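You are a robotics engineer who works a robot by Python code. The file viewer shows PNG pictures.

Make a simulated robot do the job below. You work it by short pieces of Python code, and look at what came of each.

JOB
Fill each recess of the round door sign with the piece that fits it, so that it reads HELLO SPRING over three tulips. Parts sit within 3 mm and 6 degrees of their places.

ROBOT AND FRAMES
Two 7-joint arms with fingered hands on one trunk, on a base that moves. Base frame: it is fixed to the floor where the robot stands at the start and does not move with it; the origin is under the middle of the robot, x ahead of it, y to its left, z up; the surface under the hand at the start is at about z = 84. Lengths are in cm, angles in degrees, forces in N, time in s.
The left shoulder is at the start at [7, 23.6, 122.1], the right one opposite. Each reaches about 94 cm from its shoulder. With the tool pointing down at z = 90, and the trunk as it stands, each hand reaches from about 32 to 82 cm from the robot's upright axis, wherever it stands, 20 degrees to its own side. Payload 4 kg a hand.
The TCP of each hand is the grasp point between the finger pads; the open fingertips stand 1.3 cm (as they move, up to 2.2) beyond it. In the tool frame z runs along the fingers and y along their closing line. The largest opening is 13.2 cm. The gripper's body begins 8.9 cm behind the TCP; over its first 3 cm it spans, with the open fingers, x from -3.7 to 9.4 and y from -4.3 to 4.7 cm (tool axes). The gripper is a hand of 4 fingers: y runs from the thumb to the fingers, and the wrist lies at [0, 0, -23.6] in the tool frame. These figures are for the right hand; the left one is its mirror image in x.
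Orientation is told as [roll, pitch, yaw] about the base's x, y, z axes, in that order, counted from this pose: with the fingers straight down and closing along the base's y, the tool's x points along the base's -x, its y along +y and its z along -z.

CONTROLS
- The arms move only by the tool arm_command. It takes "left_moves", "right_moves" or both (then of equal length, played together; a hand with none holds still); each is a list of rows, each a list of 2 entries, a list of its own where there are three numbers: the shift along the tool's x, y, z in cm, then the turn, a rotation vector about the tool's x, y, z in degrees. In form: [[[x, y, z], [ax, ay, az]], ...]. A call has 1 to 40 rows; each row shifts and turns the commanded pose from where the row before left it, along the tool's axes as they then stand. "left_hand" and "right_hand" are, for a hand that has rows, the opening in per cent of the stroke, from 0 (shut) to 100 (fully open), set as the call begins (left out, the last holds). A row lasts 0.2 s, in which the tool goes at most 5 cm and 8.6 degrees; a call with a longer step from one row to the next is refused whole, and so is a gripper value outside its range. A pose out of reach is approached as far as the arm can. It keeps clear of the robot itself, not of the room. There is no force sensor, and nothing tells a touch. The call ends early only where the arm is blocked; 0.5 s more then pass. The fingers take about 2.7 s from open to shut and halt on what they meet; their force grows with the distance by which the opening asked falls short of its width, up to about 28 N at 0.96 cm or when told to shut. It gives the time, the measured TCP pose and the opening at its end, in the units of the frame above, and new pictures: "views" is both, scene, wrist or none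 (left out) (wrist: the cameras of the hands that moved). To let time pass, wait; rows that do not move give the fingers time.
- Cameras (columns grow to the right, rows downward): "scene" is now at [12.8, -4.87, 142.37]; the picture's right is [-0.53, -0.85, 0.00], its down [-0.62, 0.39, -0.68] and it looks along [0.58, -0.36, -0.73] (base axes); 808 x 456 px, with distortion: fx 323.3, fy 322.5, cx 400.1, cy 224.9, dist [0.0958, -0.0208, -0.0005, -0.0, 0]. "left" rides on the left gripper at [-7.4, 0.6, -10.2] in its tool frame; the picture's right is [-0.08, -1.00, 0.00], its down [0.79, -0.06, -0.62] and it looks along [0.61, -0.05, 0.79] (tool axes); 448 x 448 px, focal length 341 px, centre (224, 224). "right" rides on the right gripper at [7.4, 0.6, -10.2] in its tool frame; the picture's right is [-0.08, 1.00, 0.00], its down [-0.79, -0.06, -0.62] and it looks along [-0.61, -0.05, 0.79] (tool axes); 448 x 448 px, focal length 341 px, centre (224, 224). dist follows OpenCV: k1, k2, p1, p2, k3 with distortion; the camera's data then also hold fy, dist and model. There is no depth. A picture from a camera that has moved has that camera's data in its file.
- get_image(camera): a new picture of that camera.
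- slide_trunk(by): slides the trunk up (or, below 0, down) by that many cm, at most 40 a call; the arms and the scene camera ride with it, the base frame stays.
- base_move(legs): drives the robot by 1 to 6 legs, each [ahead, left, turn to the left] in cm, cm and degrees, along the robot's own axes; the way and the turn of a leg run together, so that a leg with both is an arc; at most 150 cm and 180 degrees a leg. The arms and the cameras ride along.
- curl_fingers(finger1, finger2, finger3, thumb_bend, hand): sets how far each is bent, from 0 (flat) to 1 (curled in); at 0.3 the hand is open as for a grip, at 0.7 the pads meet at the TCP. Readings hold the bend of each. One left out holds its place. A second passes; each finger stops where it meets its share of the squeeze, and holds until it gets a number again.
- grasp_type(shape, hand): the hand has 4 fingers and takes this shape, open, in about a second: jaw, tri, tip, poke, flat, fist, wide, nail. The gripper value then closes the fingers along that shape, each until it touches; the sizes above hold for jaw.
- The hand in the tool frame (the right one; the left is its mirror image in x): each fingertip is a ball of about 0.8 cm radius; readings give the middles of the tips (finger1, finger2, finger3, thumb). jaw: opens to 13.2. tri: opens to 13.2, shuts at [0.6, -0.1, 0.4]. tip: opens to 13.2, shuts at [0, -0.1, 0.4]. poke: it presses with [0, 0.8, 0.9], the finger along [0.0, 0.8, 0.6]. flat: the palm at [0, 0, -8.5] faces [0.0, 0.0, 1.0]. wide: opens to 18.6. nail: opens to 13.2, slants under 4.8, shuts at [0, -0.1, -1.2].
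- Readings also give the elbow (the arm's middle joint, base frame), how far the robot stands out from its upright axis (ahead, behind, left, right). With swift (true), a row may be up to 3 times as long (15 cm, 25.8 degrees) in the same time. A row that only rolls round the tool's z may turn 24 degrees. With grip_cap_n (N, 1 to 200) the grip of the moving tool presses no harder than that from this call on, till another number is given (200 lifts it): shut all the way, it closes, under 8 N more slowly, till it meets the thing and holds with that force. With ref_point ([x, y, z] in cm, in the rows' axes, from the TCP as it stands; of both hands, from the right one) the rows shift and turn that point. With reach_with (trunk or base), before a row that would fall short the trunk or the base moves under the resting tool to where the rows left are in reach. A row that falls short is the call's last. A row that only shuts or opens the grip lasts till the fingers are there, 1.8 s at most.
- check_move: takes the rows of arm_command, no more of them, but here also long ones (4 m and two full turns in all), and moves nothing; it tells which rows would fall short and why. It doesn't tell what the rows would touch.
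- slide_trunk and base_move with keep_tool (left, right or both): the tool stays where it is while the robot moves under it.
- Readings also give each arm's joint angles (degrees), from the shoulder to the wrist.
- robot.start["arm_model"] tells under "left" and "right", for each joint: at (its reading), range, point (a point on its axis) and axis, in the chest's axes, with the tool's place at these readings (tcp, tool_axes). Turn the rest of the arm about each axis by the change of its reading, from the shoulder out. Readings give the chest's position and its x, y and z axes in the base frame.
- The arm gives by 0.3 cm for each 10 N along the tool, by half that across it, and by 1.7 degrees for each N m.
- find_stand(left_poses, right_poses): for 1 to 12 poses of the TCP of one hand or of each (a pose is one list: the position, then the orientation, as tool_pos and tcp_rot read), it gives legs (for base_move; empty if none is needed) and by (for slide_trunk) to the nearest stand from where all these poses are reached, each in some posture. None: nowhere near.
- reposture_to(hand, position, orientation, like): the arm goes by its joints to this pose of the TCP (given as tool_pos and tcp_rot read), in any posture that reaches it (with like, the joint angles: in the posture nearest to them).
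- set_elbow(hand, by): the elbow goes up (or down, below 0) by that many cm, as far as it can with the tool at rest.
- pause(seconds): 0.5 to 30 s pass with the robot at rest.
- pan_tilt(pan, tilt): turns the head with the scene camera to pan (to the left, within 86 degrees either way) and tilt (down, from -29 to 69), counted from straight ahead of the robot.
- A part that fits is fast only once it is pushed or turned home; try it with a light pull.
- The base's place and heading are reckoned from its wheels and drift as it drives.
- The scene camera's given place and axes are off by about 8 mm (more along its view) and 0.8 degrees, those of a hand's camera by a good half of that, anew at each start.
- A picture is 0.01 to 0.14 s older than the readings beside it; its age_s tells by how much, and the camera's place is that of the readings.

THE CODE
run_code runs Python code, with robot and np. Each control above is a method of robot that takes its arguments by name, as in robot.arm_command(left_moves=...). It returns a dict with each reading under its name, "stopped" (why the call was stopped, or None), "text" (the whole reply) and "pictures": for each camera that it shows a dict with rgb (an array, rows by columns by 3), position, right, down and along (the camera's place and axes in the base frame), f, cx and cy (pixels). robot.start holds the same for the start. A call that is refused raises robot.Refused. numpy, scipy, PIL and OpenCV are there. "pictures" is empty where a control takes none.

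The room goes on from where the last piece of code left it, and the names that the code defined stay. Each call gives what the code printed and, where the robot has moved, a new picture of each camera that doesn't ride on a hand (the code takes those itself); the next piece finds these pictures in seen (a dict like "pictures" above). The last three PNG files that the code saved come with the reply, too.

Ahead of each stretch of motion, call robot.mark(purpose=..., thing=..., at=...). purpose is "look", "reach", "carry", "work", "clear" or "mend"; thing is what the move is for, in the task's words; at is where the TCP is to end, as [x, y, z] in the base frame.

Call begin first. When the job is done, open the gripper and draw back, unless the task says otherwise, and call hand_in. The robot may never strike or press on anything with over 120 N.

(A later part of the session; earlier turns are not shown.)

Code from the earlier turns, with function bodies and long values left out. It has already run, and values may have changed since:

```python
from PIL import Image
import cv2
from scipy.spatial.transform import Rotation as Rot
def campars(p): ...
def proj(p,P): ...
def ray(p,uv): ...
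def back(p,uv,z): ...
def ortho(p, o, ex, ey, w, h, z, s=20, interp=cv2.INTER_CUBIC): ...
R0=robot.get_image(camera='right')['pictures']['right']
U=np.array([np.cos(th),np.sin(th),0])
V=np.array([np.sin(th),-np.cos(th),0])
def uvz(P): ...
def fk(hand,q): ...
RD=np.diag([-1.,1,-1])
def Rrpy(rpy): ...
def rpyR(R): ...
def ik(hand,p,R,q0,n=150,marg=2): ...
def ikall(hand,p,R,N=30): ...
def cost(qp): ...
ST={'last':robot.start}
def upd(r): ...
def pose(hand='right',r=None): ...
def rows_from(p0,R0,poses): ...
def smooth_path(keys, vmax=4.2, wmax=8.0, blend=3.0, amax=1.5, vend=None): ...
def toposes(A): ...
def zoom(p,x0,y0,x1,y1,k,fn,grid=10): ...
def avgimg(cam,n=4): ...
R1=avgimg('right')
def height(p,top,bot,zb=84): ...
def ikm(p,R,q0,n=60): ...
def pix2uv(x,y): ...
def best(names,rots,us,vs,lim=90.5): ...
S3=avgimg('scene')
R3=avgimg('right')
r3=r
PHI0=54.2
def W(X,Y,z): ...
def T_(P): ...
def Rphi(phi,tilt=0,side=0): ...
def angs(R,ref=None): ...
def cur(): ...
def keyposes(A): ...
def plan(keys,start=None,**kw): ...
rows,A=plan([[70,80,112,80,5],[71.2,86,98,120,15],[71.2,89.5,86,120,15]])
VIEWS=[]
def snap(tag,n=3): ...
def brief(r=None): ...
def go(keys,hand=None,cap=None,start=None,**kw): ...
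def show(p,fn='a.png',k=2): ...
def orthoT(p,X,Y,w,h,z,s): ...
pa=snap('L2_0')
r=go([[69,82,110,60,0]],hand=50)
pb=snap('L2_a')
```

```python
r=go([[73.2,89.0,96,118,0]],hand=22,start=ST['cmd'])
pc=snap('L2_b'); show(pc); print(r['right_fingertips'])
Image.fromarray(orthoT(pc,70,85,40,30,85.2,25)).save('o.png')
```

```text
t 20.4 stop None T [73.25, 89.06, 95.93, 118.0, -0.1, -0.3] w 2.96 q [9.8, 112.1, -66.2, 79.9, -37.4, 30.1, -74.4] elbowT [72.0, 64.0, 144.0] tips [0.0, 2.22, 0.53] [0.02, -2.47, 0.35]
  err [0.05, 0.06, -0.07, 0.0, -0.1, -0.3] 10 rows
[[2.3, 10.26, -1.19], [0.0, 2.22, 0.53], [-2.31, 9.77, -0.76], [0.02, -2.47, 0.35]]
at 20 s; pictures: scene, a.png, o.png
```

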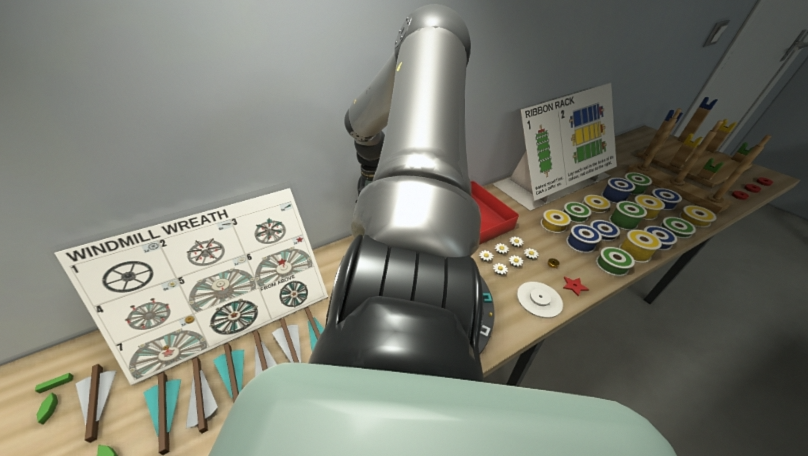

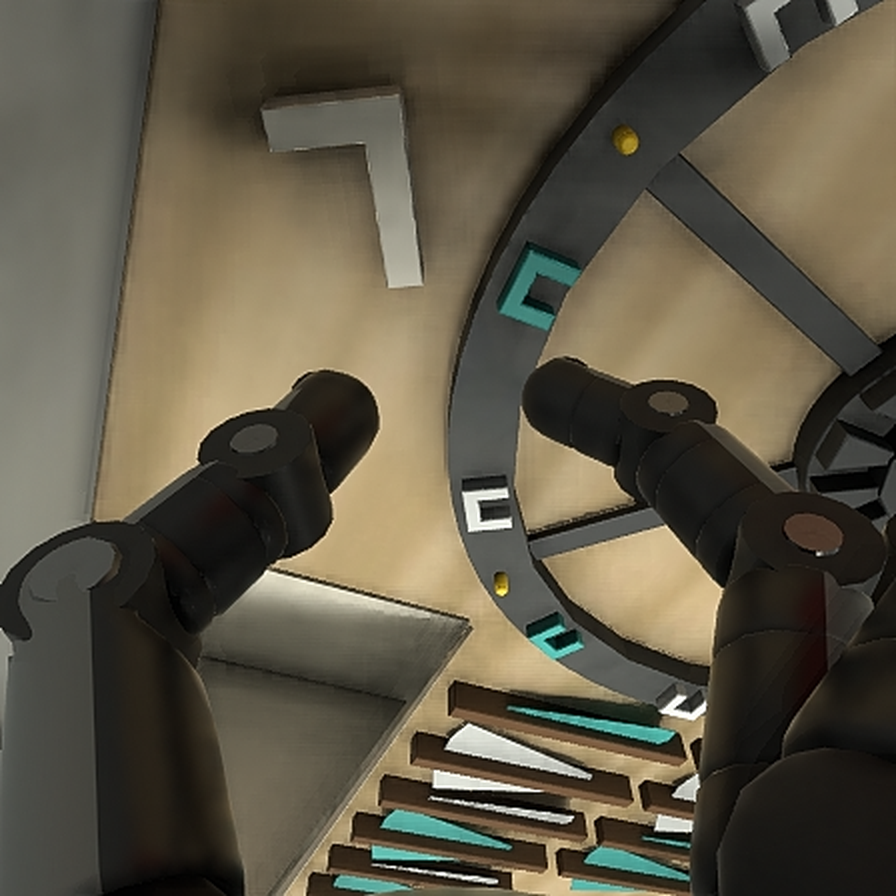

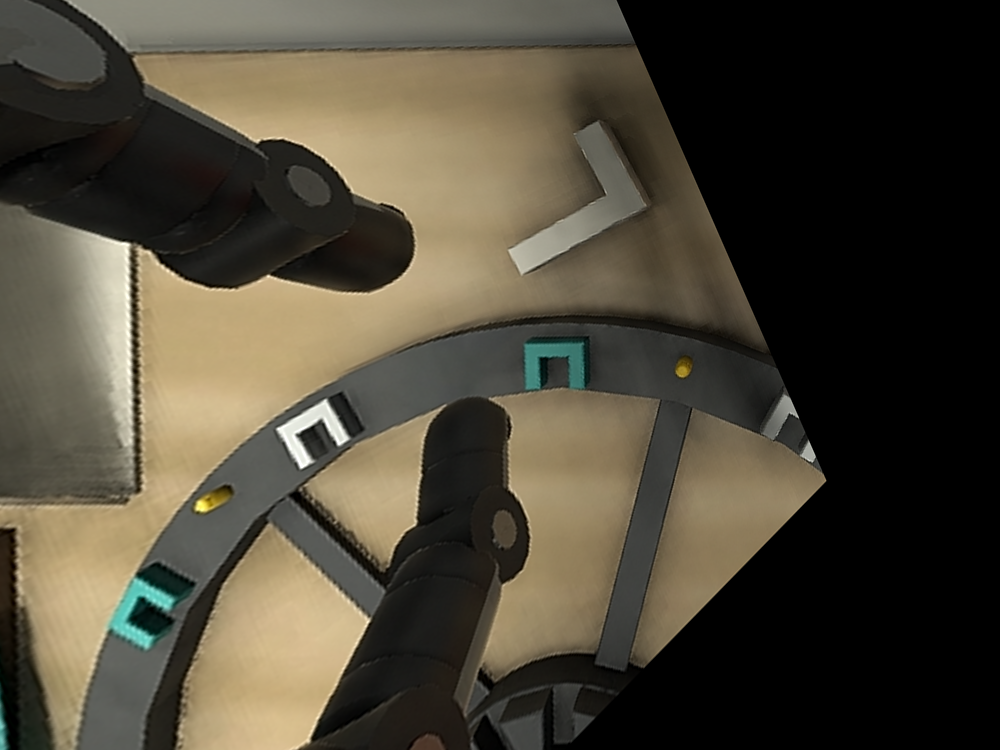

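```python
from scipy.optimize import least_squares
from scipy.ndimage import map_coordinates, gaussian_filter1d
for p in VIEWS:
    Rw,t,K,d=campars(p); print(np.round(p['tR'].T@(t-p['tp']),3),np.round(Rot.from_matrix(Rw@p['tR']).as_rotvec(degrees=True),2))
CT0=np.mean([p['tR'].T@(p['position']-p['tp']) for p in VIEWS],0)
CR0=Rot.from_matrix([campars(p)[0]@p['tR'] for p in VIEWS]).mean().as_matrix()  # rows: cam axes in tool
F=341.4
def pj(Rc,tc,P,c=223.5):
    Q=(np.asarray(P)-tc)@Rc.T
    return Q[...,:2]/Q[...,2:]*F+c
def find_edges(img,uv,nrm,srch=4,thr=6,sig=0.7,pull=0.6):
    s=np.arange(-srch-2,srch+2.01,0.25); tan=np.c_[-nrm[:,1],nrm[:,0]]
    prof=0
    for o in (-1,0,1):
        X=uv[:,None,:]+s[None,:,None]*nrm[:,None,:]+o*tan[:,None,:]
        prof=prof+np.stack([map_coordinates(img[...,c],[X[...,1],X[...,0]],order=1,mode='nearest') for c in range(img.shape[2])],-1)/3
    g=np.linalg.norm(gaussian_filter1d(prof,sig*4,axis=1,order=1)*4,axis=2)
    loc=np.zeros_like(g,bool); loc[:,1:-1]=(g[:,1:-1]>=g[:,:-2])&(g[:,1:-1]>g[:,2:])
    sc=np.where(loc&(np.abs(s)<=srch),np.minimum(g,40)*(1-pull*np.abs(s)/srch),0)
    k=sc.argmax(1).clip(1,len(s)-2); i=np.arange(len(uv))
    a,b,c=g[i,k-1],g[i,k],g[i,k+1]
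    off=s[k]+0.25*0.5*(a-c)/(a-2*b+c-1e-9)
    ok=(sc.max(1)>0)&(b>thr)&(uv.min(1)>3)&(uv.max(1)<444)
    return uv+off[:,None]*nrm,ok,b
def ball_pts(p,c,rad,a0,a1):
    u=pj(CR0,CT0,c); rp=F*rad/np.linalg.norm(c-CT0)
    return u,rp
for p in VIEWS:
    print([np.round(pj(CR0,CT0,p['tips'][i]),1) for i in (1,3)])
zoom(pc,130,170,330,250,6,'a.png'); zoom(pb,80,160,370,240,5,'b.png'); zoom(pa,0,150,448,260,3,'o.png',20)
```

```text
[  7.357   0.32  -10.017] [ 29.05  31.25 -90.52]
[  7.189   0.557 -10.271] [ 28.91  31.28 -90.73]
[  7.443   0.517 -10.31 ] [ 28.91  31.36 -90.5 ]
[array([427.9, 187.5]), array([ 33.7, 215. ])]
[array([337. , 193.6]), array([115.5, 211.1])]
[array([285. , 197.5]), array([161.2, 207.7])]
at 20 s; pictures: a.png, b.png, o.png
```

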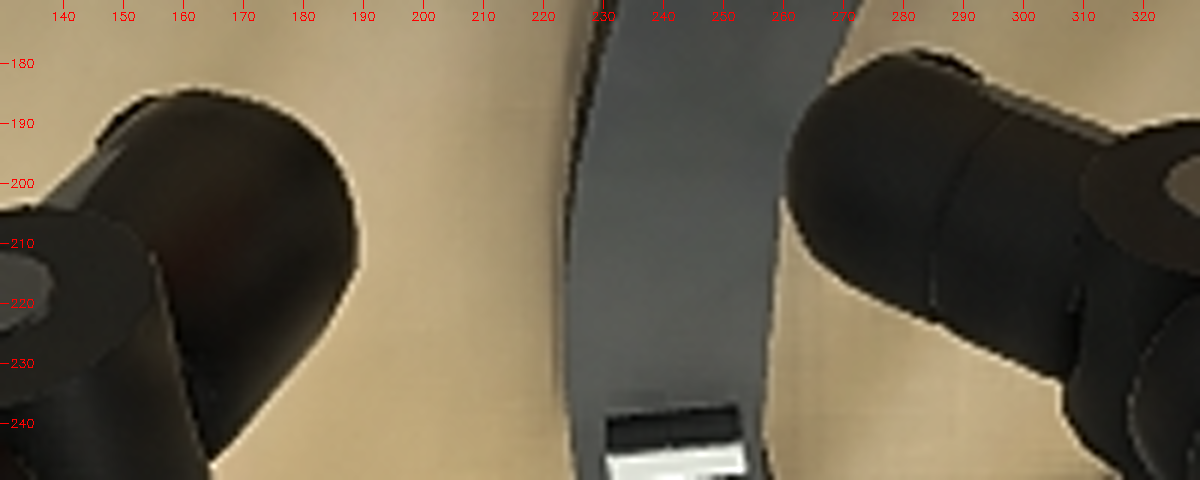

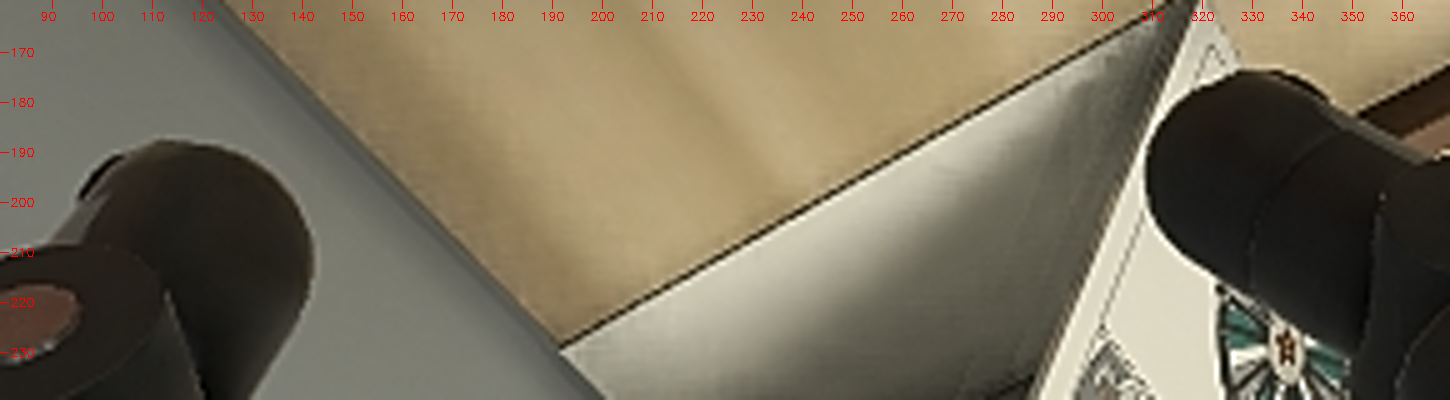

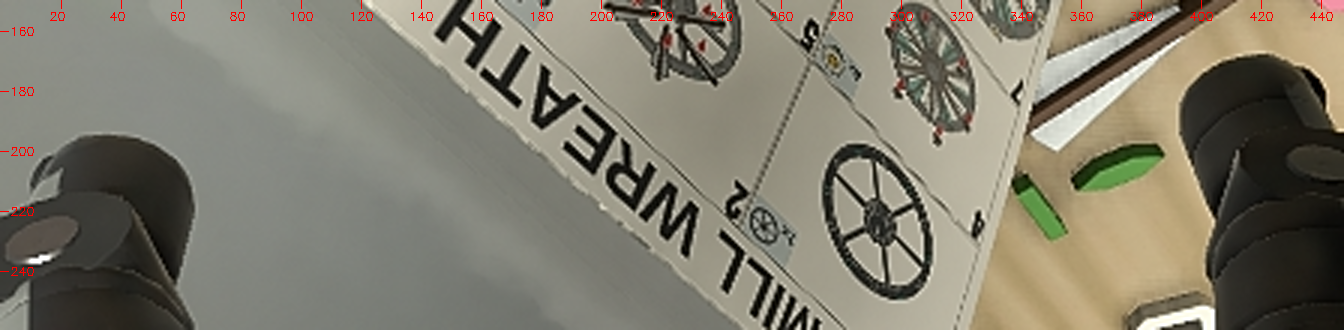

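```python
c1=np.array([69,82,110,60,0,0.]);c2=np.array([73.2,89.0,96,118,0,0])
for p,c in ((pb,c1),(pc,c2)):
    Rw,t,K,d=campars(p); Rt=Rphi(*c[3:]); 
    print(np.round(Rt.T@(t-W(*c[:3])),3),np.round(Rot.from_matrix(Rw@Rt).as_rotvec(degrees=True),2))
for i in range(3):
    q=robot.get_image(camera='right')['pictures']['right']; print(q['position'],q['along'])
for p in (R0,R1,R3,pa): print(p['position'],p['along'],p['right'])
print(robot.start['right_tool_pos'],r3['right_tool_pos'],pa['tp'])
```

```text
[  7.386   0.347 -10.25 ] [ 28.88  31.29 -90.51]
[  7.53    0.431 -10.23 ] [ 29.21  31.21 -90.59]
[ -11.02 -121.57  106.23] [ 0.3123  0.534  -0.7857]
[ -11.02 -121.57  106.23] [ 0.3123  0.534  -0.7857]
[ -11.02 -121.57  106.23] [ 0.3123  0.534  -0.7857]
[ 36.86 -53.07 125.03] [ 0.6153 -0.0482 -0.7869] [ 7.72e-02  9.97e-01 -7.00e-04]
[ 36.85 -53.02 125.06] [ 0.6145 -0.0479 -0.7875] [ 7.71e-02  9.97e-01 -5.00e-04]
[  9.83 -90.46 137.14] [ 0.6125 -0.0482 -0.789 ] [ 0.0757  0.9972 -0.0022]
[  9.65 -90.67 137.06] [ 0.6147 -0.0461 -0.7874] [7.590e-02 9.971e-01 9.000e-04]
[44.17, -53.64, 114.75] [17.16, -90.88, 126.99] [ 16.99 -90.99 127.03]
at 20 s; pictures: none, as the robot has not moved
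```

```python
BALL=[(pc['tips'][3],(164.5,209.5)),(pc['tips'][1],(282,200)),(pb['tips'][3],(118,212)),(pb['tips'][1],(330.5,195)),(pa['tips'][3],(39,219)),(pa['tips'][1],(417,191))]
CTn=np.array([7.4,0.6,-10.2])
def mount(x): return Rot.from_rotvec(np.radians(x[3:6])).as_matrix()@CR0, CTn+x[:3]
def res_ball(x):
    Rc,tc=mount(x); return np.concatenate([(pj(Rc,tc,c)-np.array(u))/1.7 for c,u in BALL]+[x[:3]/0.35,x[3:6]/0.35])
MX=least_squares(res_ball,np.zeros(6)).x; print(MX.round(3),res_ball(MX).round(1))
M_T=np.array([-U,V,[0,0,1.]])  # base->T
def toolT(p):
    # tool pose in the table frame: mean of reading and camera data
    Rw,t,K,d=campars(p); R2=Rw.T@CR0; t2=t-R2@CTn
    R=Rot.from_matrix([R2,p['tR']]).mean().as_matrix(); return M_T@R, M_T@((t2+p['tp'])/2)
def camT(p,mx=None,dx=None):
    Rc,tc=mount(MX if mx is None else mx); R,t=toolT(p)
    if dx is None: dx=p.get('dx',np.zeros(6))
    R=Rot.from_rotvec(np.radians(dx[3:])).as_matrix()@R; t=t+dx[:3]
    return Rc@R.T, t+R@tc
def orthoC(p,cam,X,Y,w,h,z,s,ang=0):
    Wd=int(w*s);H=int(h*s); a=(np.arange(Wd)-Wd/2+.5)/s; b=-(np.arange(H)-H/2+.5)/s
    A,B=np.meshgrid(a,b); c,sn=np.cos(np.radians(ang)),np.sin(np.radians(ang))
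    P=np.stack([X+A*c-B*sn,Y+A*sn+B*c,np.full_like(A,z)],-1)
    uv=pj(*cam,P).astype(np.float32); uv[((P-cam[1])@cam[0][2])<0.5]=-100
    return cv2.remap(p['rgb'],uv[...,0],uv[...,1],cv2.INTER_CUBIC)
def samples(poly,step=0.25,inset=0.15):
    # index/param of sample points along a closed polygon
    out=[]
    for i in range(len(poly)):
        L=np.linalg.norm(poly[(i+1)%len(poly)]-poly[i])
        if L<2*inset+0.02: out.append((i,0.5)); continue
        n=max(1,int((L-2*inset)/step)+1)
        for s in (np.linspace(inset/L,1-inset/L,n) if n>1 else [0.5]): out.append((i,s))
    I=np.array([o[0] for o in out]);S=np.array([o[1] for o in out]); return I,S
def place2(poly,X,Y,al,z):
    c,s=np.cos(np.radians(al)),np.sin(np.radians(al))
    return np.c_[X+poly[:,0]*c-poly[:,1]*s,Y+poly[:,0]*s+poly[:,1]*c,np.full(len(poly),z)]
def edge_uv(cam,P3,I,S):
    A=P3[I];B=P3[(I+1)%len(P3)]
    uv=pj(*cam,A+(B-A)*S[:,None]); t=pj(*cam,A+(B-A)*(S[:,None]+1e-3))-uv; t/=np.linalg.norm(t,axis=1)[:,None]
    return uv,np.c_[t[:,1],-t[:,0]]
def Lpoly(H,Wd,s): return np.array([[0,0],[Wd,0],[Wd,s],[s,s],[s,H],[0,H]],float)-[Wd/2,H/2]
def draw(p,cam,polys,fn,box=None,k=4,cols=None,pts=None):
    uvs=[pj(*cam,P) for P in polys]
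    if box is None:
        a=np.concatenate(uvs); box=[int(max(0,a[:,0].min()-25)),int(max(0,a[:,1].min()-25)),int(min(448,a[:,0].max()+25)),int(min(448,a[:,1].max()+25))]
    x0,y0,x1,y1=box
    im=cv2.resize(p['rgb'][y0:y1,x0:x1],None,fx=k,fy=k,interpolation=cv2.INTER_CUBIC).copy()
    for i,u in enumerate(uvs):
        cv2.polylines(im,[np.round(((u-[x0,y0]+.5)*k-.5)*16).astype(np.int32)],True,(255,0,0) if cols is None else cols[i],1,cv2.LINE_AA,4)
    if pts is not None:
        for u in pts: cv2.circle(im,tuple(np.round((u-[x0,y0]+.5)*k-.5).astype(int).tolist()),1,(0,255,255),-1)
    if fn: Image.fromarray(im).save(fn)
    return im
x=np.array([72.6,92.0,118,85.2,5.6,3.8,1.1])
for p,fn in ((pb,'a.png'),(pc,'b.png')): draw(p,camT(p),[place2(Lpoly(*x[4:]),*x[:4])],fn,k=6)
```

```text
[ 0.303 -0.085 -0.39  -0.017 -0.112 -0.112] [-1.2  0.2 -0.4 -0.   0.2  0.8  0.4  0.7  0.4 -1.1  0.6 -0.5  0.9 -0.2
 -1.1 -0.  -0.3 -0.3]
at 20 s; pictures: a.png, b.png
```

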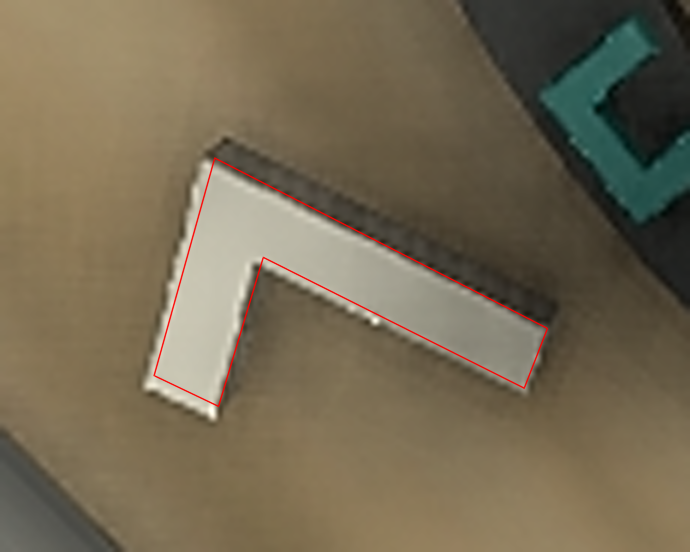

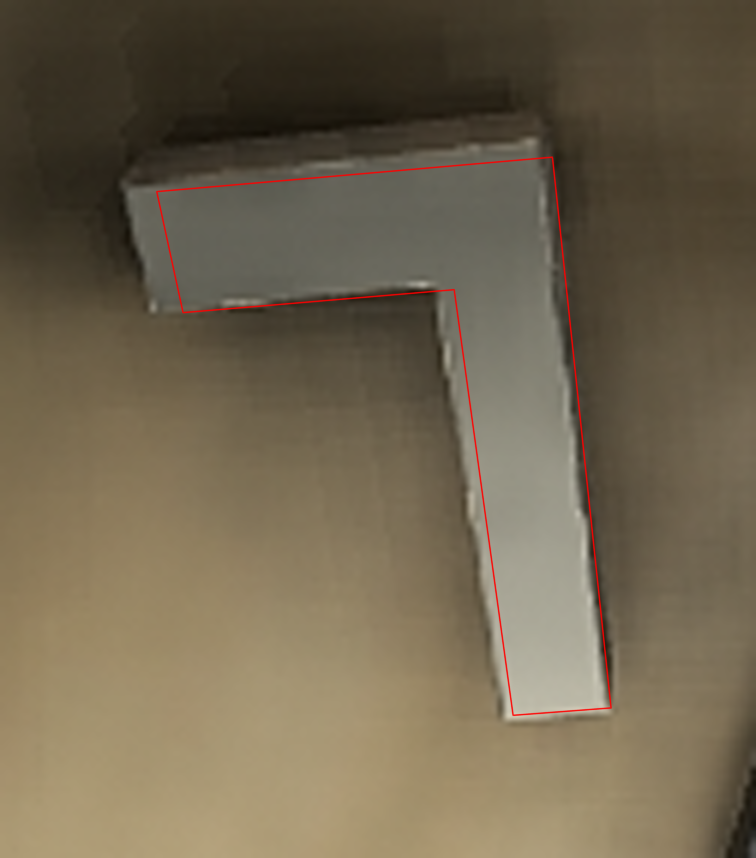

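```python
def fit_generic(x0,model,prior,iters=((5,),(3,),(2,),(1.5,)),fs=0.4,thr=5,step=0.25,verbose=True):
    # model(x)-> list of (view,cam,P3); prior(x)-> residuals
    x=np.array(x0,float)
    for (sr,) in iters:
        obs=[]
        for it in model(x):
            p,cam,P3=it[:3]
            I,S=samples(P3,step); uv,n=edge_uv(cam,P3,I,S)
            if 'f32' not in p: p['f32']=p['rgb'].astype(np.float32)
            m,ok,g=find_edges(p['f32'],uv,n,sr,thr)
            if len(it)>3 and it[3] is not None: ok&=it[3](uv,n,I,S)
            obs.append((I[ok],S[ok],m[ok],n[ok]))
        def res(x):
            out=[]
            for it,(I,S,m,n) in zip(model(x),obs):
                P3=it[2]; A=P3[I];B=P3[(I+1)%len(P3)]
                e=((pj(*it[1],A+(B-A)*S[:,None])-m)*n).sum(1)/fs
                out.append(np.sign(e)*np.sqrt(np.log1p(e*e))*0.7)
            return np.concatenate(out+[prior(x)])
        sol=least_squares(res,x,x_scale='jac',max_nfev=25); x=sol.x
    es=[]
    for it,(I,S,m,n) in zip(model(x),obs):
        P3=it[2]; A=P3[I];B=P3[(I+1)%len(P3)]
        es.append(((pj(*it[1],A+(B-A)*S[:,None])-m)*n).sum(1))
    e=np.concatenate(es)
    try: sd=np.sqrt(np.diag(np.linalg.pinv(sol.jac.T@sol.jac)))
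    except Exception: sd=None
    if verbose: print('  n',len(e),'med|e|',np.median(np.abs(e)).round(2),'in0.7',(np.abs(e)<0.7).mean().round(2))
    return x,sd,obs
SD=np.array([.08]*3+[.13]*3)
def mod(x): return [(p,camT(p,dx=x[7+6*i:13+6*i]),place2(Lpoly(*x[4:7]),*x[:4])) for i,p in enumerate((pb,pc))]
x,sd,obs=fit_generic(np.r_[72.6,92.1,118,85.2,5.65,3.9,1.15,np.zeros(12)],mod,lambda x:x[7:]/np.tile(SD,2))
print(x.round(2),sd.round(2)); xL=x
for (p,cam,P),fn in zip(mod(x),('a.png','b.png')): draw(p,cam,[P],fn,k=6)
def tri(views,uvs):
    A=np.zeros((3,3));b=np.zeros(3)
    for cam,u in zip(views,uvs):
        d=cam[0].T@np.r_[(np.array(u)-223.5)/F,1]; d/=np.linalg.norm(d); Pm=np.eye(3)-np.outer(d,d); A+=Pm;b+=Pm@cam[1]
    return np.linalg.solve(A,b)
cams=[m[1] for m in mod(x)]
print('clip',tri(cams,[(156,46),(249,151)]),'spoke',tri(cams,[(291,116),(266,270)]),'card foot',tri(cams,[(192,229),(135,284)]))
```

```text
n 146 med|e| 0.1 in0.7 0.99
[ 7.2580e+01  9.2140e+01  1.1907e+02  8.5280e+01  5.7800e+00  3.9600e+00
  1.1700e+00  0.0000e+00  2.0000e-02  2.0000e-02  4.0000e-02 -1.0000e-02
  1.0000e-02 -0.0000e+00 -2.0000e-02 -2.0000e-02 -1.0000e-02 -0.0000e+00
 -1.0000e-02] [0.08 0.08 0.21 0.22 0.05 0.04 0.01 0.07 0.07 0.07 0.12 0.12 0.12 0.07
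 0.07 0.07 0.13 0.13 0.12]
clip [73.152004   86.6655017  87.69762912] spoke [60.38818887 79.35187943 84.15917928] card foot [60.54504626 91.786355   92.16929037]
at 20 s; pictures: a.png, b.png
```

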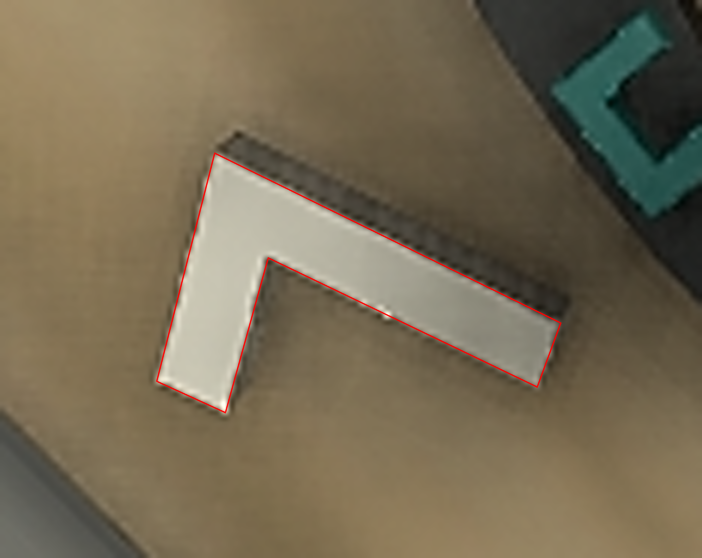

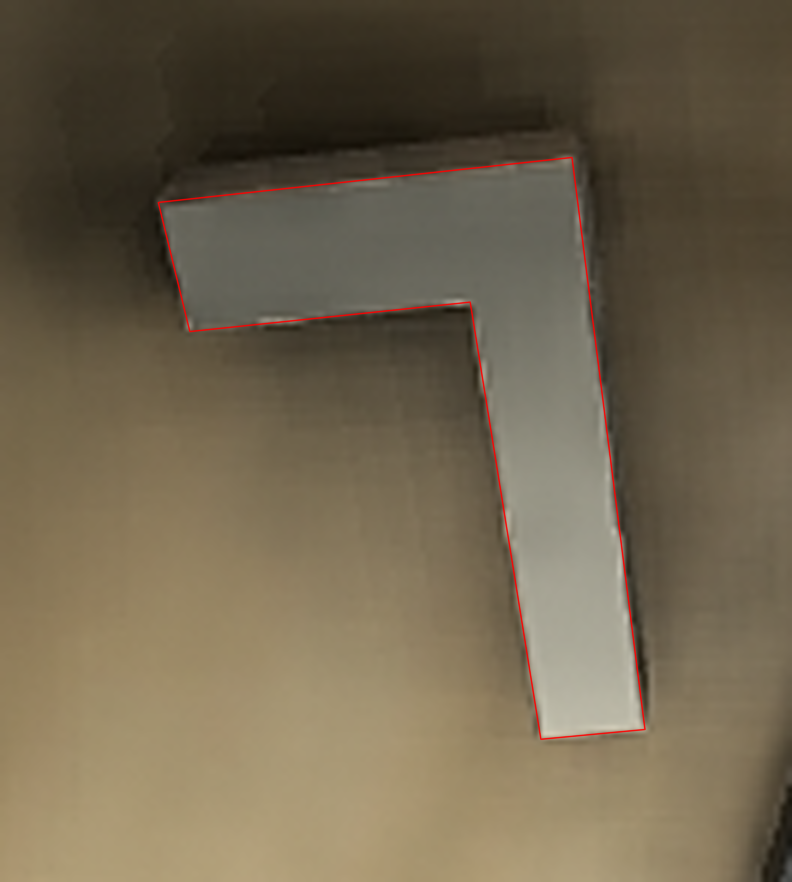

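```python
np.set_printoptions(suppress=True,linewidth=160)
print('clip',tri(cams,[(156,46),(264,122)]),tri(cams,[(172,66),(249,152)]))
Rc,tc=mount(MX)
def backtool(u,xp):
    d=Rc.T@np.r_[(np.array(u)-223.5)/F,1]; return (tc+d*(xp-tc[0])/d[0]).round(2)
print('finger joints',backtool((334,201),0.85),backtool((406,266),0.95),'thumb',backtool((127,219),1.0),backtool((37,284),1.1))
print('finger joints w6.7',backtool((381,202),0.85),'thumb',backtool((84,225),1.0),backtool((12,295),1.1))
def lpt(X,Y,al,q): return place2(np.array([q],float),X,Y,al,0)[0,:2]
gp=lpt(*xL[:3],[-3.96/2+.585,-5.78/2+2.55]); print(gp)
```

```text
clip [73.77411126 86.6067426  85.90444956] [71.57453323 86.52693119 85.83190403]
finger joints [ 0.85  3.79 -0.97] [ 0.95  4.81 -4.25] thumb [ 1.   -3.24 -1.44] [ 1.1  -5.06 -4.29]
finger joints w6.7 [ 0.85  5.28 -1.2 ] thumb [ 1.   -4.66 -1.62] [ 1.1  -5.59 -4.64]
[73.5514281  91.08877185]
at 20 s; pictures: none, as the robot has not moved
```

```python
gp=lpt(*xL[:3],[-3.96/2+.585,-5.78/2+3.0]); print(gp)
# pinch middle lies at tool y=-0.05
r=go([[gp[0],gp[1]-0.05,90,119,0],[gp[0],gp[1]-0.05,87.4,119,0]],hand=18,start=ST['cmd'])
pd_=snap('L2_c'); print(r['right_fingertips'],r['right_bend'])
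vs=(pb,pc,pd_)
def mod(x): return [(p,camT(p,dx=x[7+6*i:13+6*i]),place2(Lpoly(*x[4:7]),*x[:4])) for i,p in enumerate(vs)]
x0=np.r_[xL,np.zeros(6)]
draw(pd_,mod(x0)[2][1],[mod(x0)[2][2]],'a.png',box=[0,0,448,448],k=2)
```

```text
[73.15811239 90.87013345]
t 21.9 stop None T [73.14, 90.84, 87.22, 119.0, 0.0, -0.2] w 2.31 q [3.5, 97.9, -59.4, 66.2, -38.7, 27.0, -80.0] elbowT [71.0, 67.0, 136.0] tips [0.07, 2.08, 0.39] [-0.02, -2.11, 0.3]
  err [-0.02, 0.02, -0.18, 0.0, 0.0, -0.2] 5 rows
[[2.28, 9.98, -1.01], [0.07, 2.08, 0.39], [-2.31, 9.77, -0.76], [-0.02, -2.11, 0.3]] [0.02, 0.63, 0.05, 0.63]
at 22 s; pictures: scene, a.png
```

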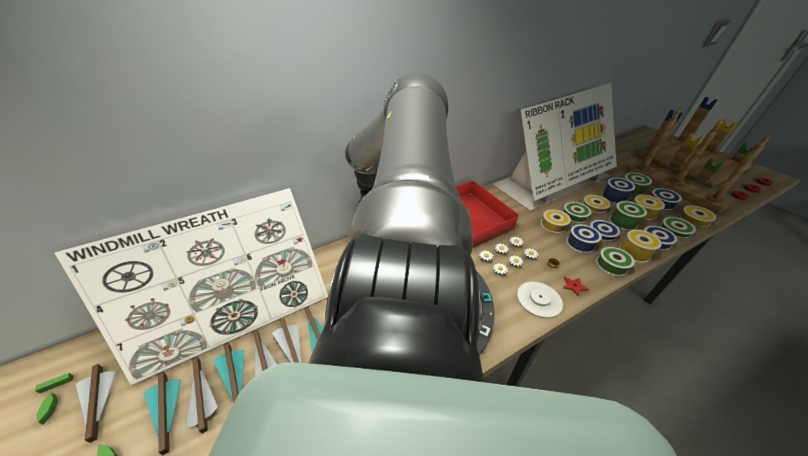

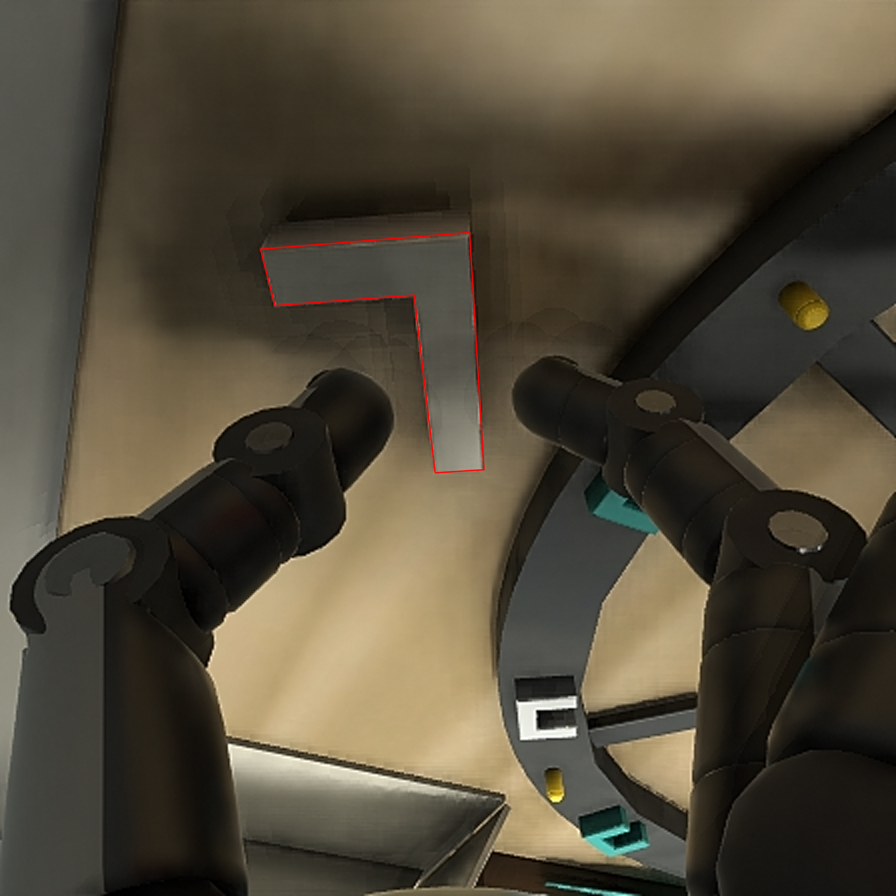

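```python
x,sd,obs=fit_generic(x0,mod,lambda x:x[7:]/np.tile(SD,3),iters=((2.5,),(1.5,)))
print(x.round(2),sd.round(2)); xL=x
cam=mod(x)[2][1]; R,t=toolT(pd_); print('tool',t+x[19:22])
draw(pd_,cam,[place2(Lpoly(*x[4:7]),*x[:3],x[3]-h) for h in (0,1.2)],'a.png',box=[115,90,260,170],k=8)
zoom(pd_,115,90,260,170,8,'b.png')
im=np.array(Image.open('b.png')).astype(float); Image.fromarray(np.clip(im*2.2,0,255).astype(np.uint8)).save('b.png')
```

```text
n 219 med|e| 0.13 in0.7 0.95
[ 72.55  92.15 119.04  85.24   5.78   3.96   1.17  -0.02   0.01   0.01   0.02   0.01   0.02  -0.02  -0.01  -0.03  -0.01   0.    -0.01   0.04   0.     0.02
  -0.     0.     0.01] [0.07 0.05 0.15 0.13 0.04 0.03 0.01 0.06 0.07 0.07 0.11 0.11 0.12 0.05 0.05 0.06 0.13 0.13 0.12 0.05 0.06 0.07 0.13 0.13 0.11]
tool [73.1970287  90.88648408 87.19690388]
at 22 s; pictures: a.png, b.png
```

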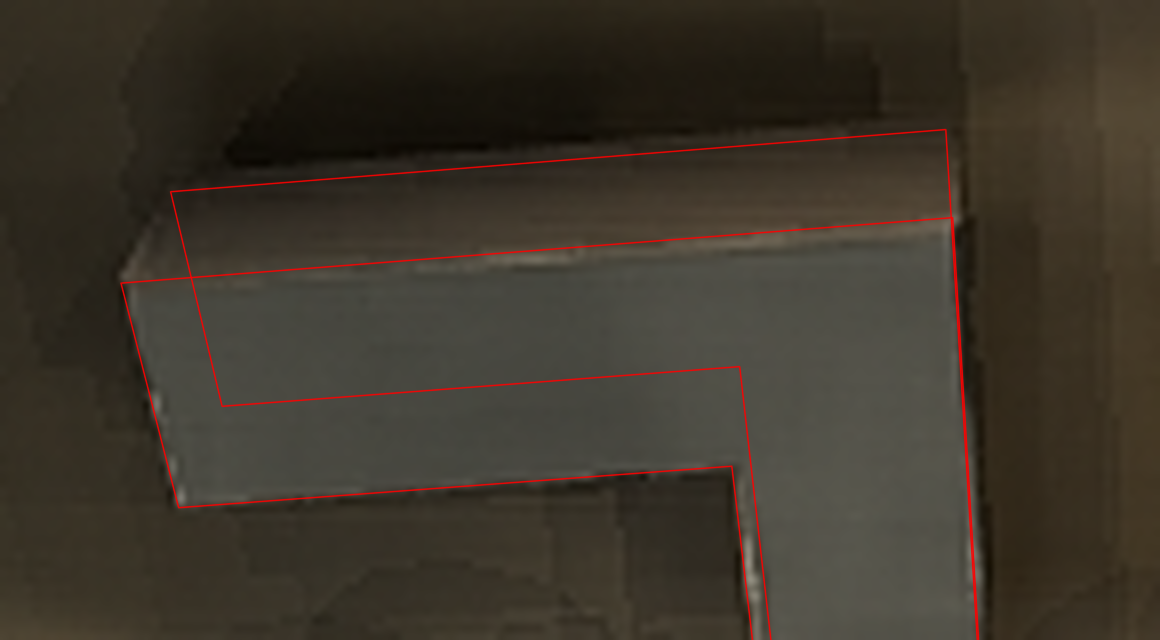

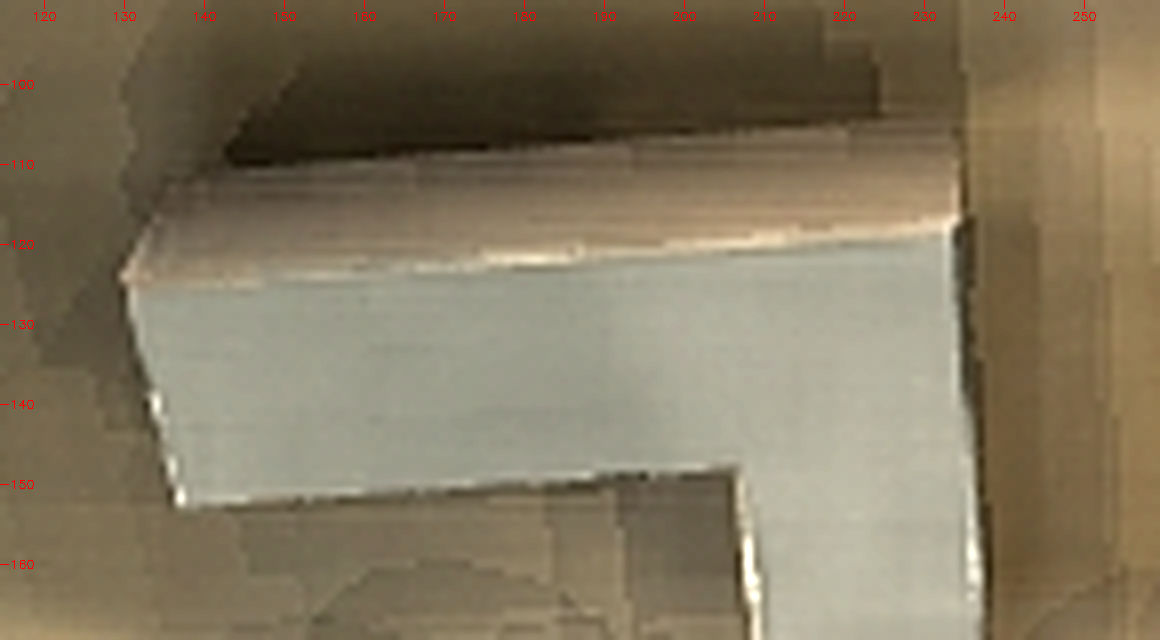

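```python
c=ST['cmd'].copy(); c2=c.copy(); c2[2]-=1.85
r=go([c2],start=c,amax=1.0)
pe_=snap('L2_d')
def grip(hand,cap=None):
    a=dict(right_moves=[[[0,0,0],[0,0,0]]],right_hand=float(hand))
    if cap: a['grip_cap_n']=cap
    r=upd(robot.arm_command(**a)); brief(r); return r
vs=(pb,pc,pd_,pe_)
x,sd,obs=fit_generic(np.r_[xL,np.zeros(6)],mod,lambda x:x[7:]/np.tile(SD,4),iters=((4,),(2.5,),(1.5,)))
print(x[:7].round(2),'tool',toolT(pe_)[1]+x[25:28]); xL=x
draw(pe_,mod(x)[3][1],[mod(x)[3][2]],'a.png',box=[100,100,360,300],k=4)
r=grip(0,8)
pf_=snap('L2_e')
draw(pf_,mod(x)[3][1],[mod(x)[3][2]],'b.png',box=[100,100,360,300],k=4)
```

```text
t 22.8 stop None T [73.15, 90.78, 85.74, 119.1, 0.1, -0.3] w 2.31 q [3.0, 95.1, -58.2, 63.6, -39.5, 26.2, -81.5] elbowT [71.0, 67.0, 135.0] tips [0.07, 2.08, 0.39] [-0.02, -2.11, 0.3]
  err [-0.0, -0.04, 0.19, 0.1, 0.1, -0.3] 3 rows
  n 291 med|e| 0.15 in0.7 0.94
[ 72.55  92.14 118.89  85.33   5.76   3.96   1.17] tool [73.18280334 90.86569039 85.51345197]
t 24.5 stop None T [73.25, 90.62, 85.81, 118.7, 0.1, -0.5] w 0.89 q [3.0, 95.1, -58.1, 63.6, -39.9, 26.2, -81.3] elbowT [71.0, 67.0, 134.0] tips [0.07, 1.11, 0.53] [0.03, -1.39, 0.29]
at 25 s; pictures: scene, a.png, b.png
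```

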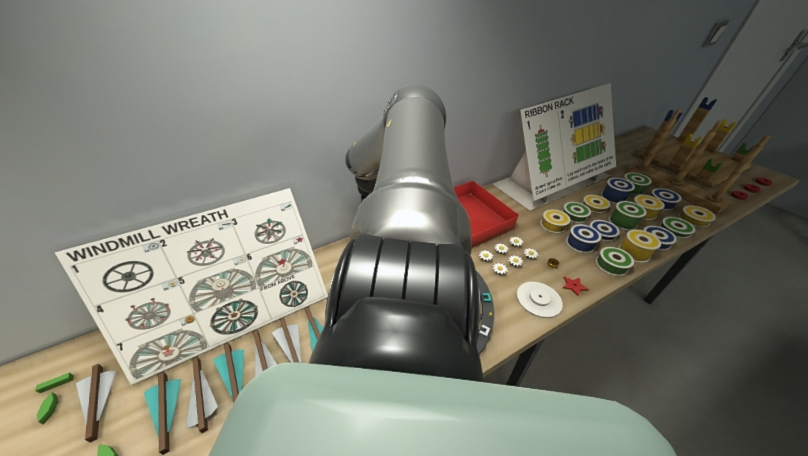

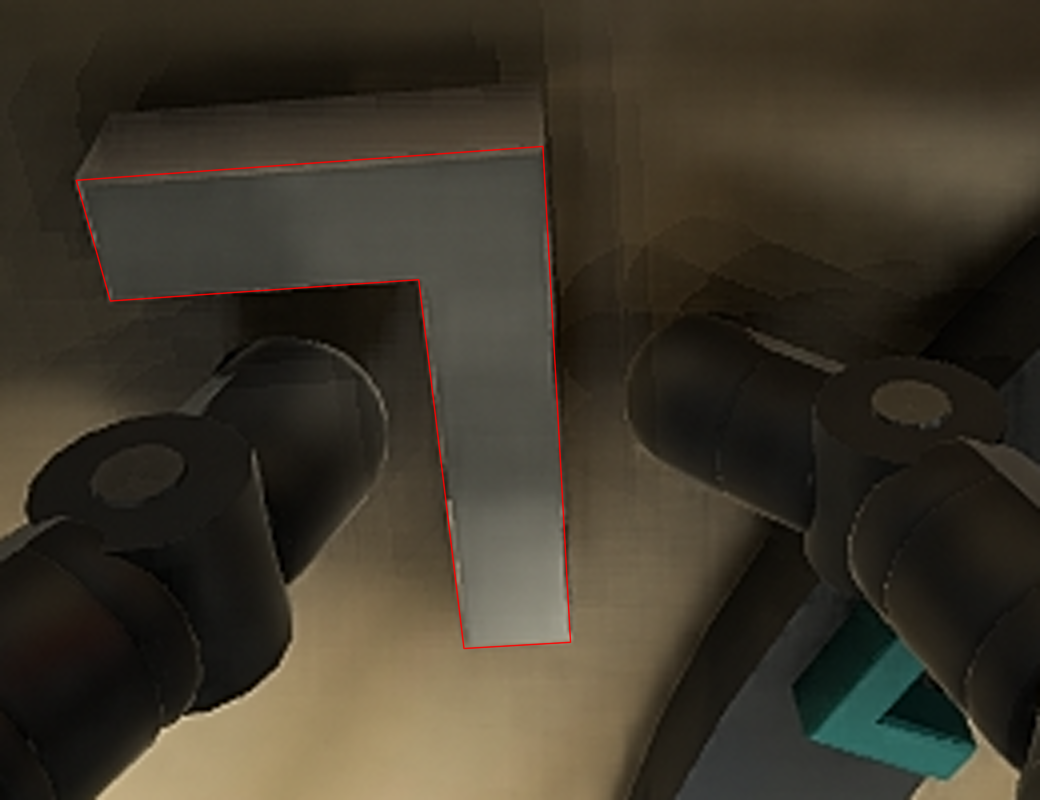

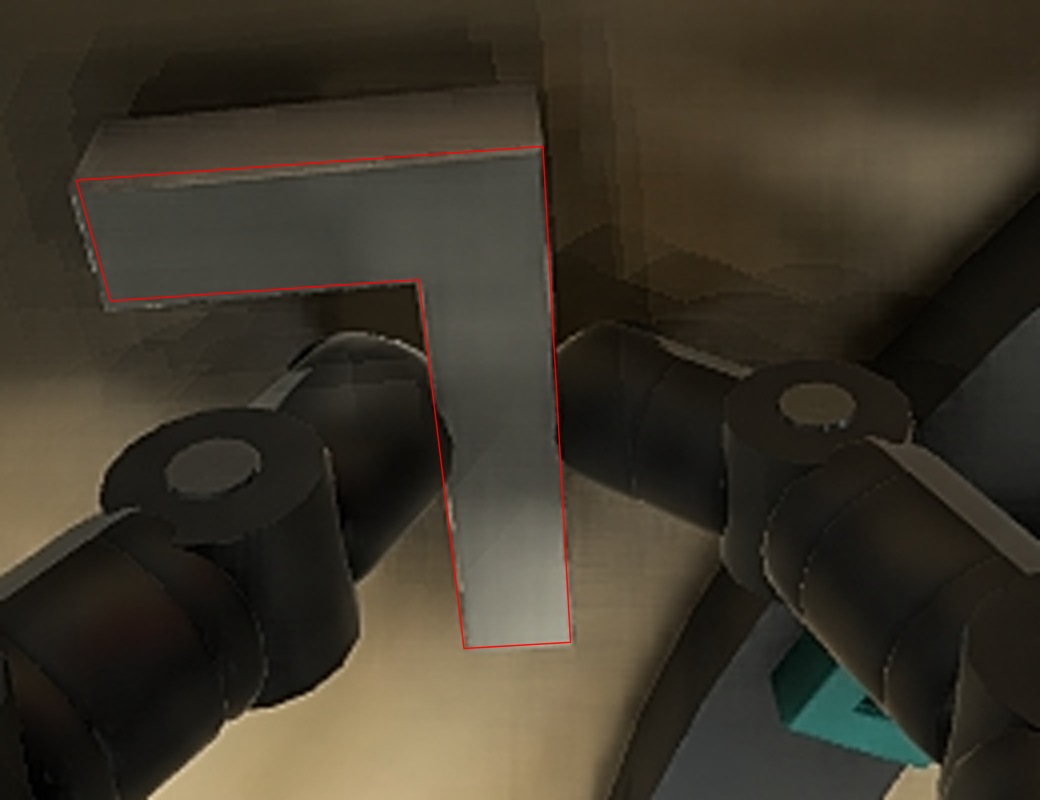

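```python
robot.mark(purpose='carry',thing='second letter L',at=W(-54,75.5,86.5).tolist())
c=ST['cmd'].copy()
k1=c.copy();k1[2]+=5
rows,A=plan([k1,[68,78,106,85,0],[42,67,116,10,0]],start=c,blend=5,amax=0.9)
print(len(rows),robot.check_move(right_moves=rows)['text'])
r=go([k1,[68,78,106,85,0],[42,67,116,10,0]],start=c,blend=5,amax=0.9)
pg=snap('L2_f'); show(pg)
```

```text
21 every row is in reach
right fingertips at the last pose, as now bent (base frame): [[9.9, -70.7, 116.5], [5.8, -78.2, 115.6], [13.0, -74.1, 116.3], [4.1, -80.0, 115.8]]
t 30.0 stop None T [42.01, 66.98, 116.13, 10.2, 0.1, -0.1] w 0.72 q [12.7, 126.8, -6.8, 136.2, -67.2, 29.7, 90.1] elbowT [70.0, 60.0, 154.0] tips [0.0, 1.25, 0.64] [0.03, -1.37, 0.46]
  err [0.01, -0.02, 0.13, 0.2, 0.1, -0.1] 21 rows
at 30 s; pictures: scene, a.png
```

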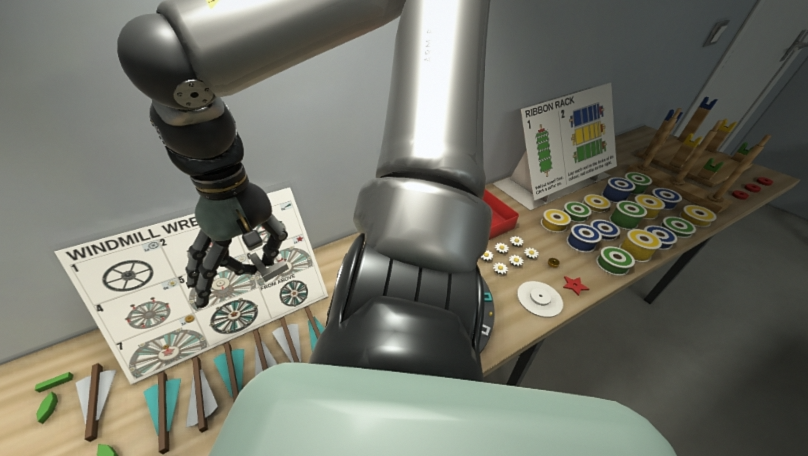

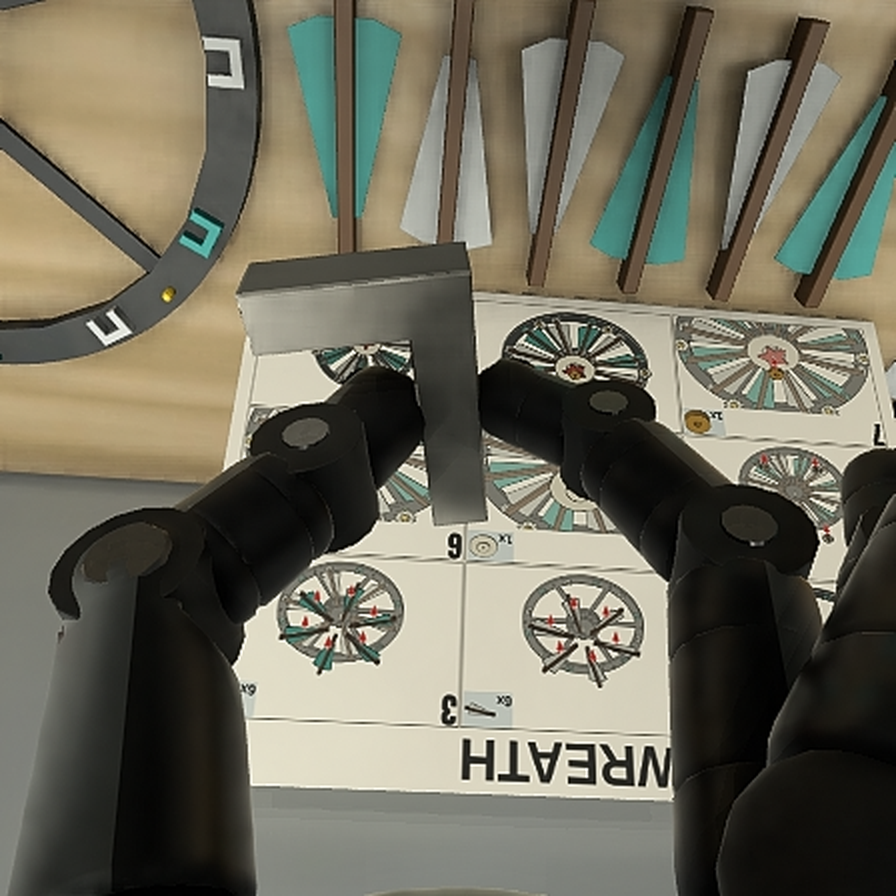

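```python
FL=np.array([[0,-1,0],[-1,0,0],[0,0,-1.]])  # 'hand frame' axes (right, ahead, up) in tool coords (columns)
def camH(mx=None):
    Rc,tc=mount(MX if mx is None else mx); return Rc@FL, FL.T@tc
def place6(poly,x):
    # x: X,Y,alpha,z,rx,ry (tilts about the frame's X and Y, through the piece's origin)
    P=place2(poly,0,0,x[2],0)@Rot.from_rotvec(np.radians([x[4],x[5],0])).as_matrix().T
    return P+[x[0],x[1],x[3]]
SH={'L':Lpoly(5.77,3.96,1.17)}
def inhand(p,name,x0,sig=(1,1,10,0.3,6,6),fn=None,iters=((6,),(3,),(2,),(1.5,))):
    x0=np.array(x0,float); cam=camH()
    m=lambda x:[(p,cam,place6(SH[name],x))]
    x,sd,obs=fit_generic(x0,m,lambda x:(x-x0)/np.array(sig),iters=iters,step=0.15,thr=3)
    print('  inhand',x.round(2),sd.round(2))
    if fn: draw(p,cam,[m(x)[0][2]],fn,k=5,pts=obs[0][2])
    return x
h0=inhand(pe_,'L',[1.4,-0.1,0,-0.2,0,0])
h1=inhand(pf_,'L',h0,fn='a.png')
h2=inhand(pg,'L',h1,fn='b.png')
```

```text
n 119 med|e| 0.21 in0.7 0.82
  inhand [ 1.43 -0.03 -0.5  -0.18 -1.12 -0.48] [0.   0.02 0.12 0.03 0.31 0.55]
  n 115 med|e| 0.29 in0.7 0.77
  inhand [ 1.43 -0.06  0.12 -0.07 -1.11 -0.47] [0.   0.02 0.13 0.03 0.31 0.53]
  n 117 med|e| 0.26 in0.7 0.84
  inhand [ 1.41 -0.04  0.17 -0.1  -0.61 -1.05] [0.   0.02 0.12 0.03 0.34 0.53]
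at 30 s; pictures: a.png, b.png
```

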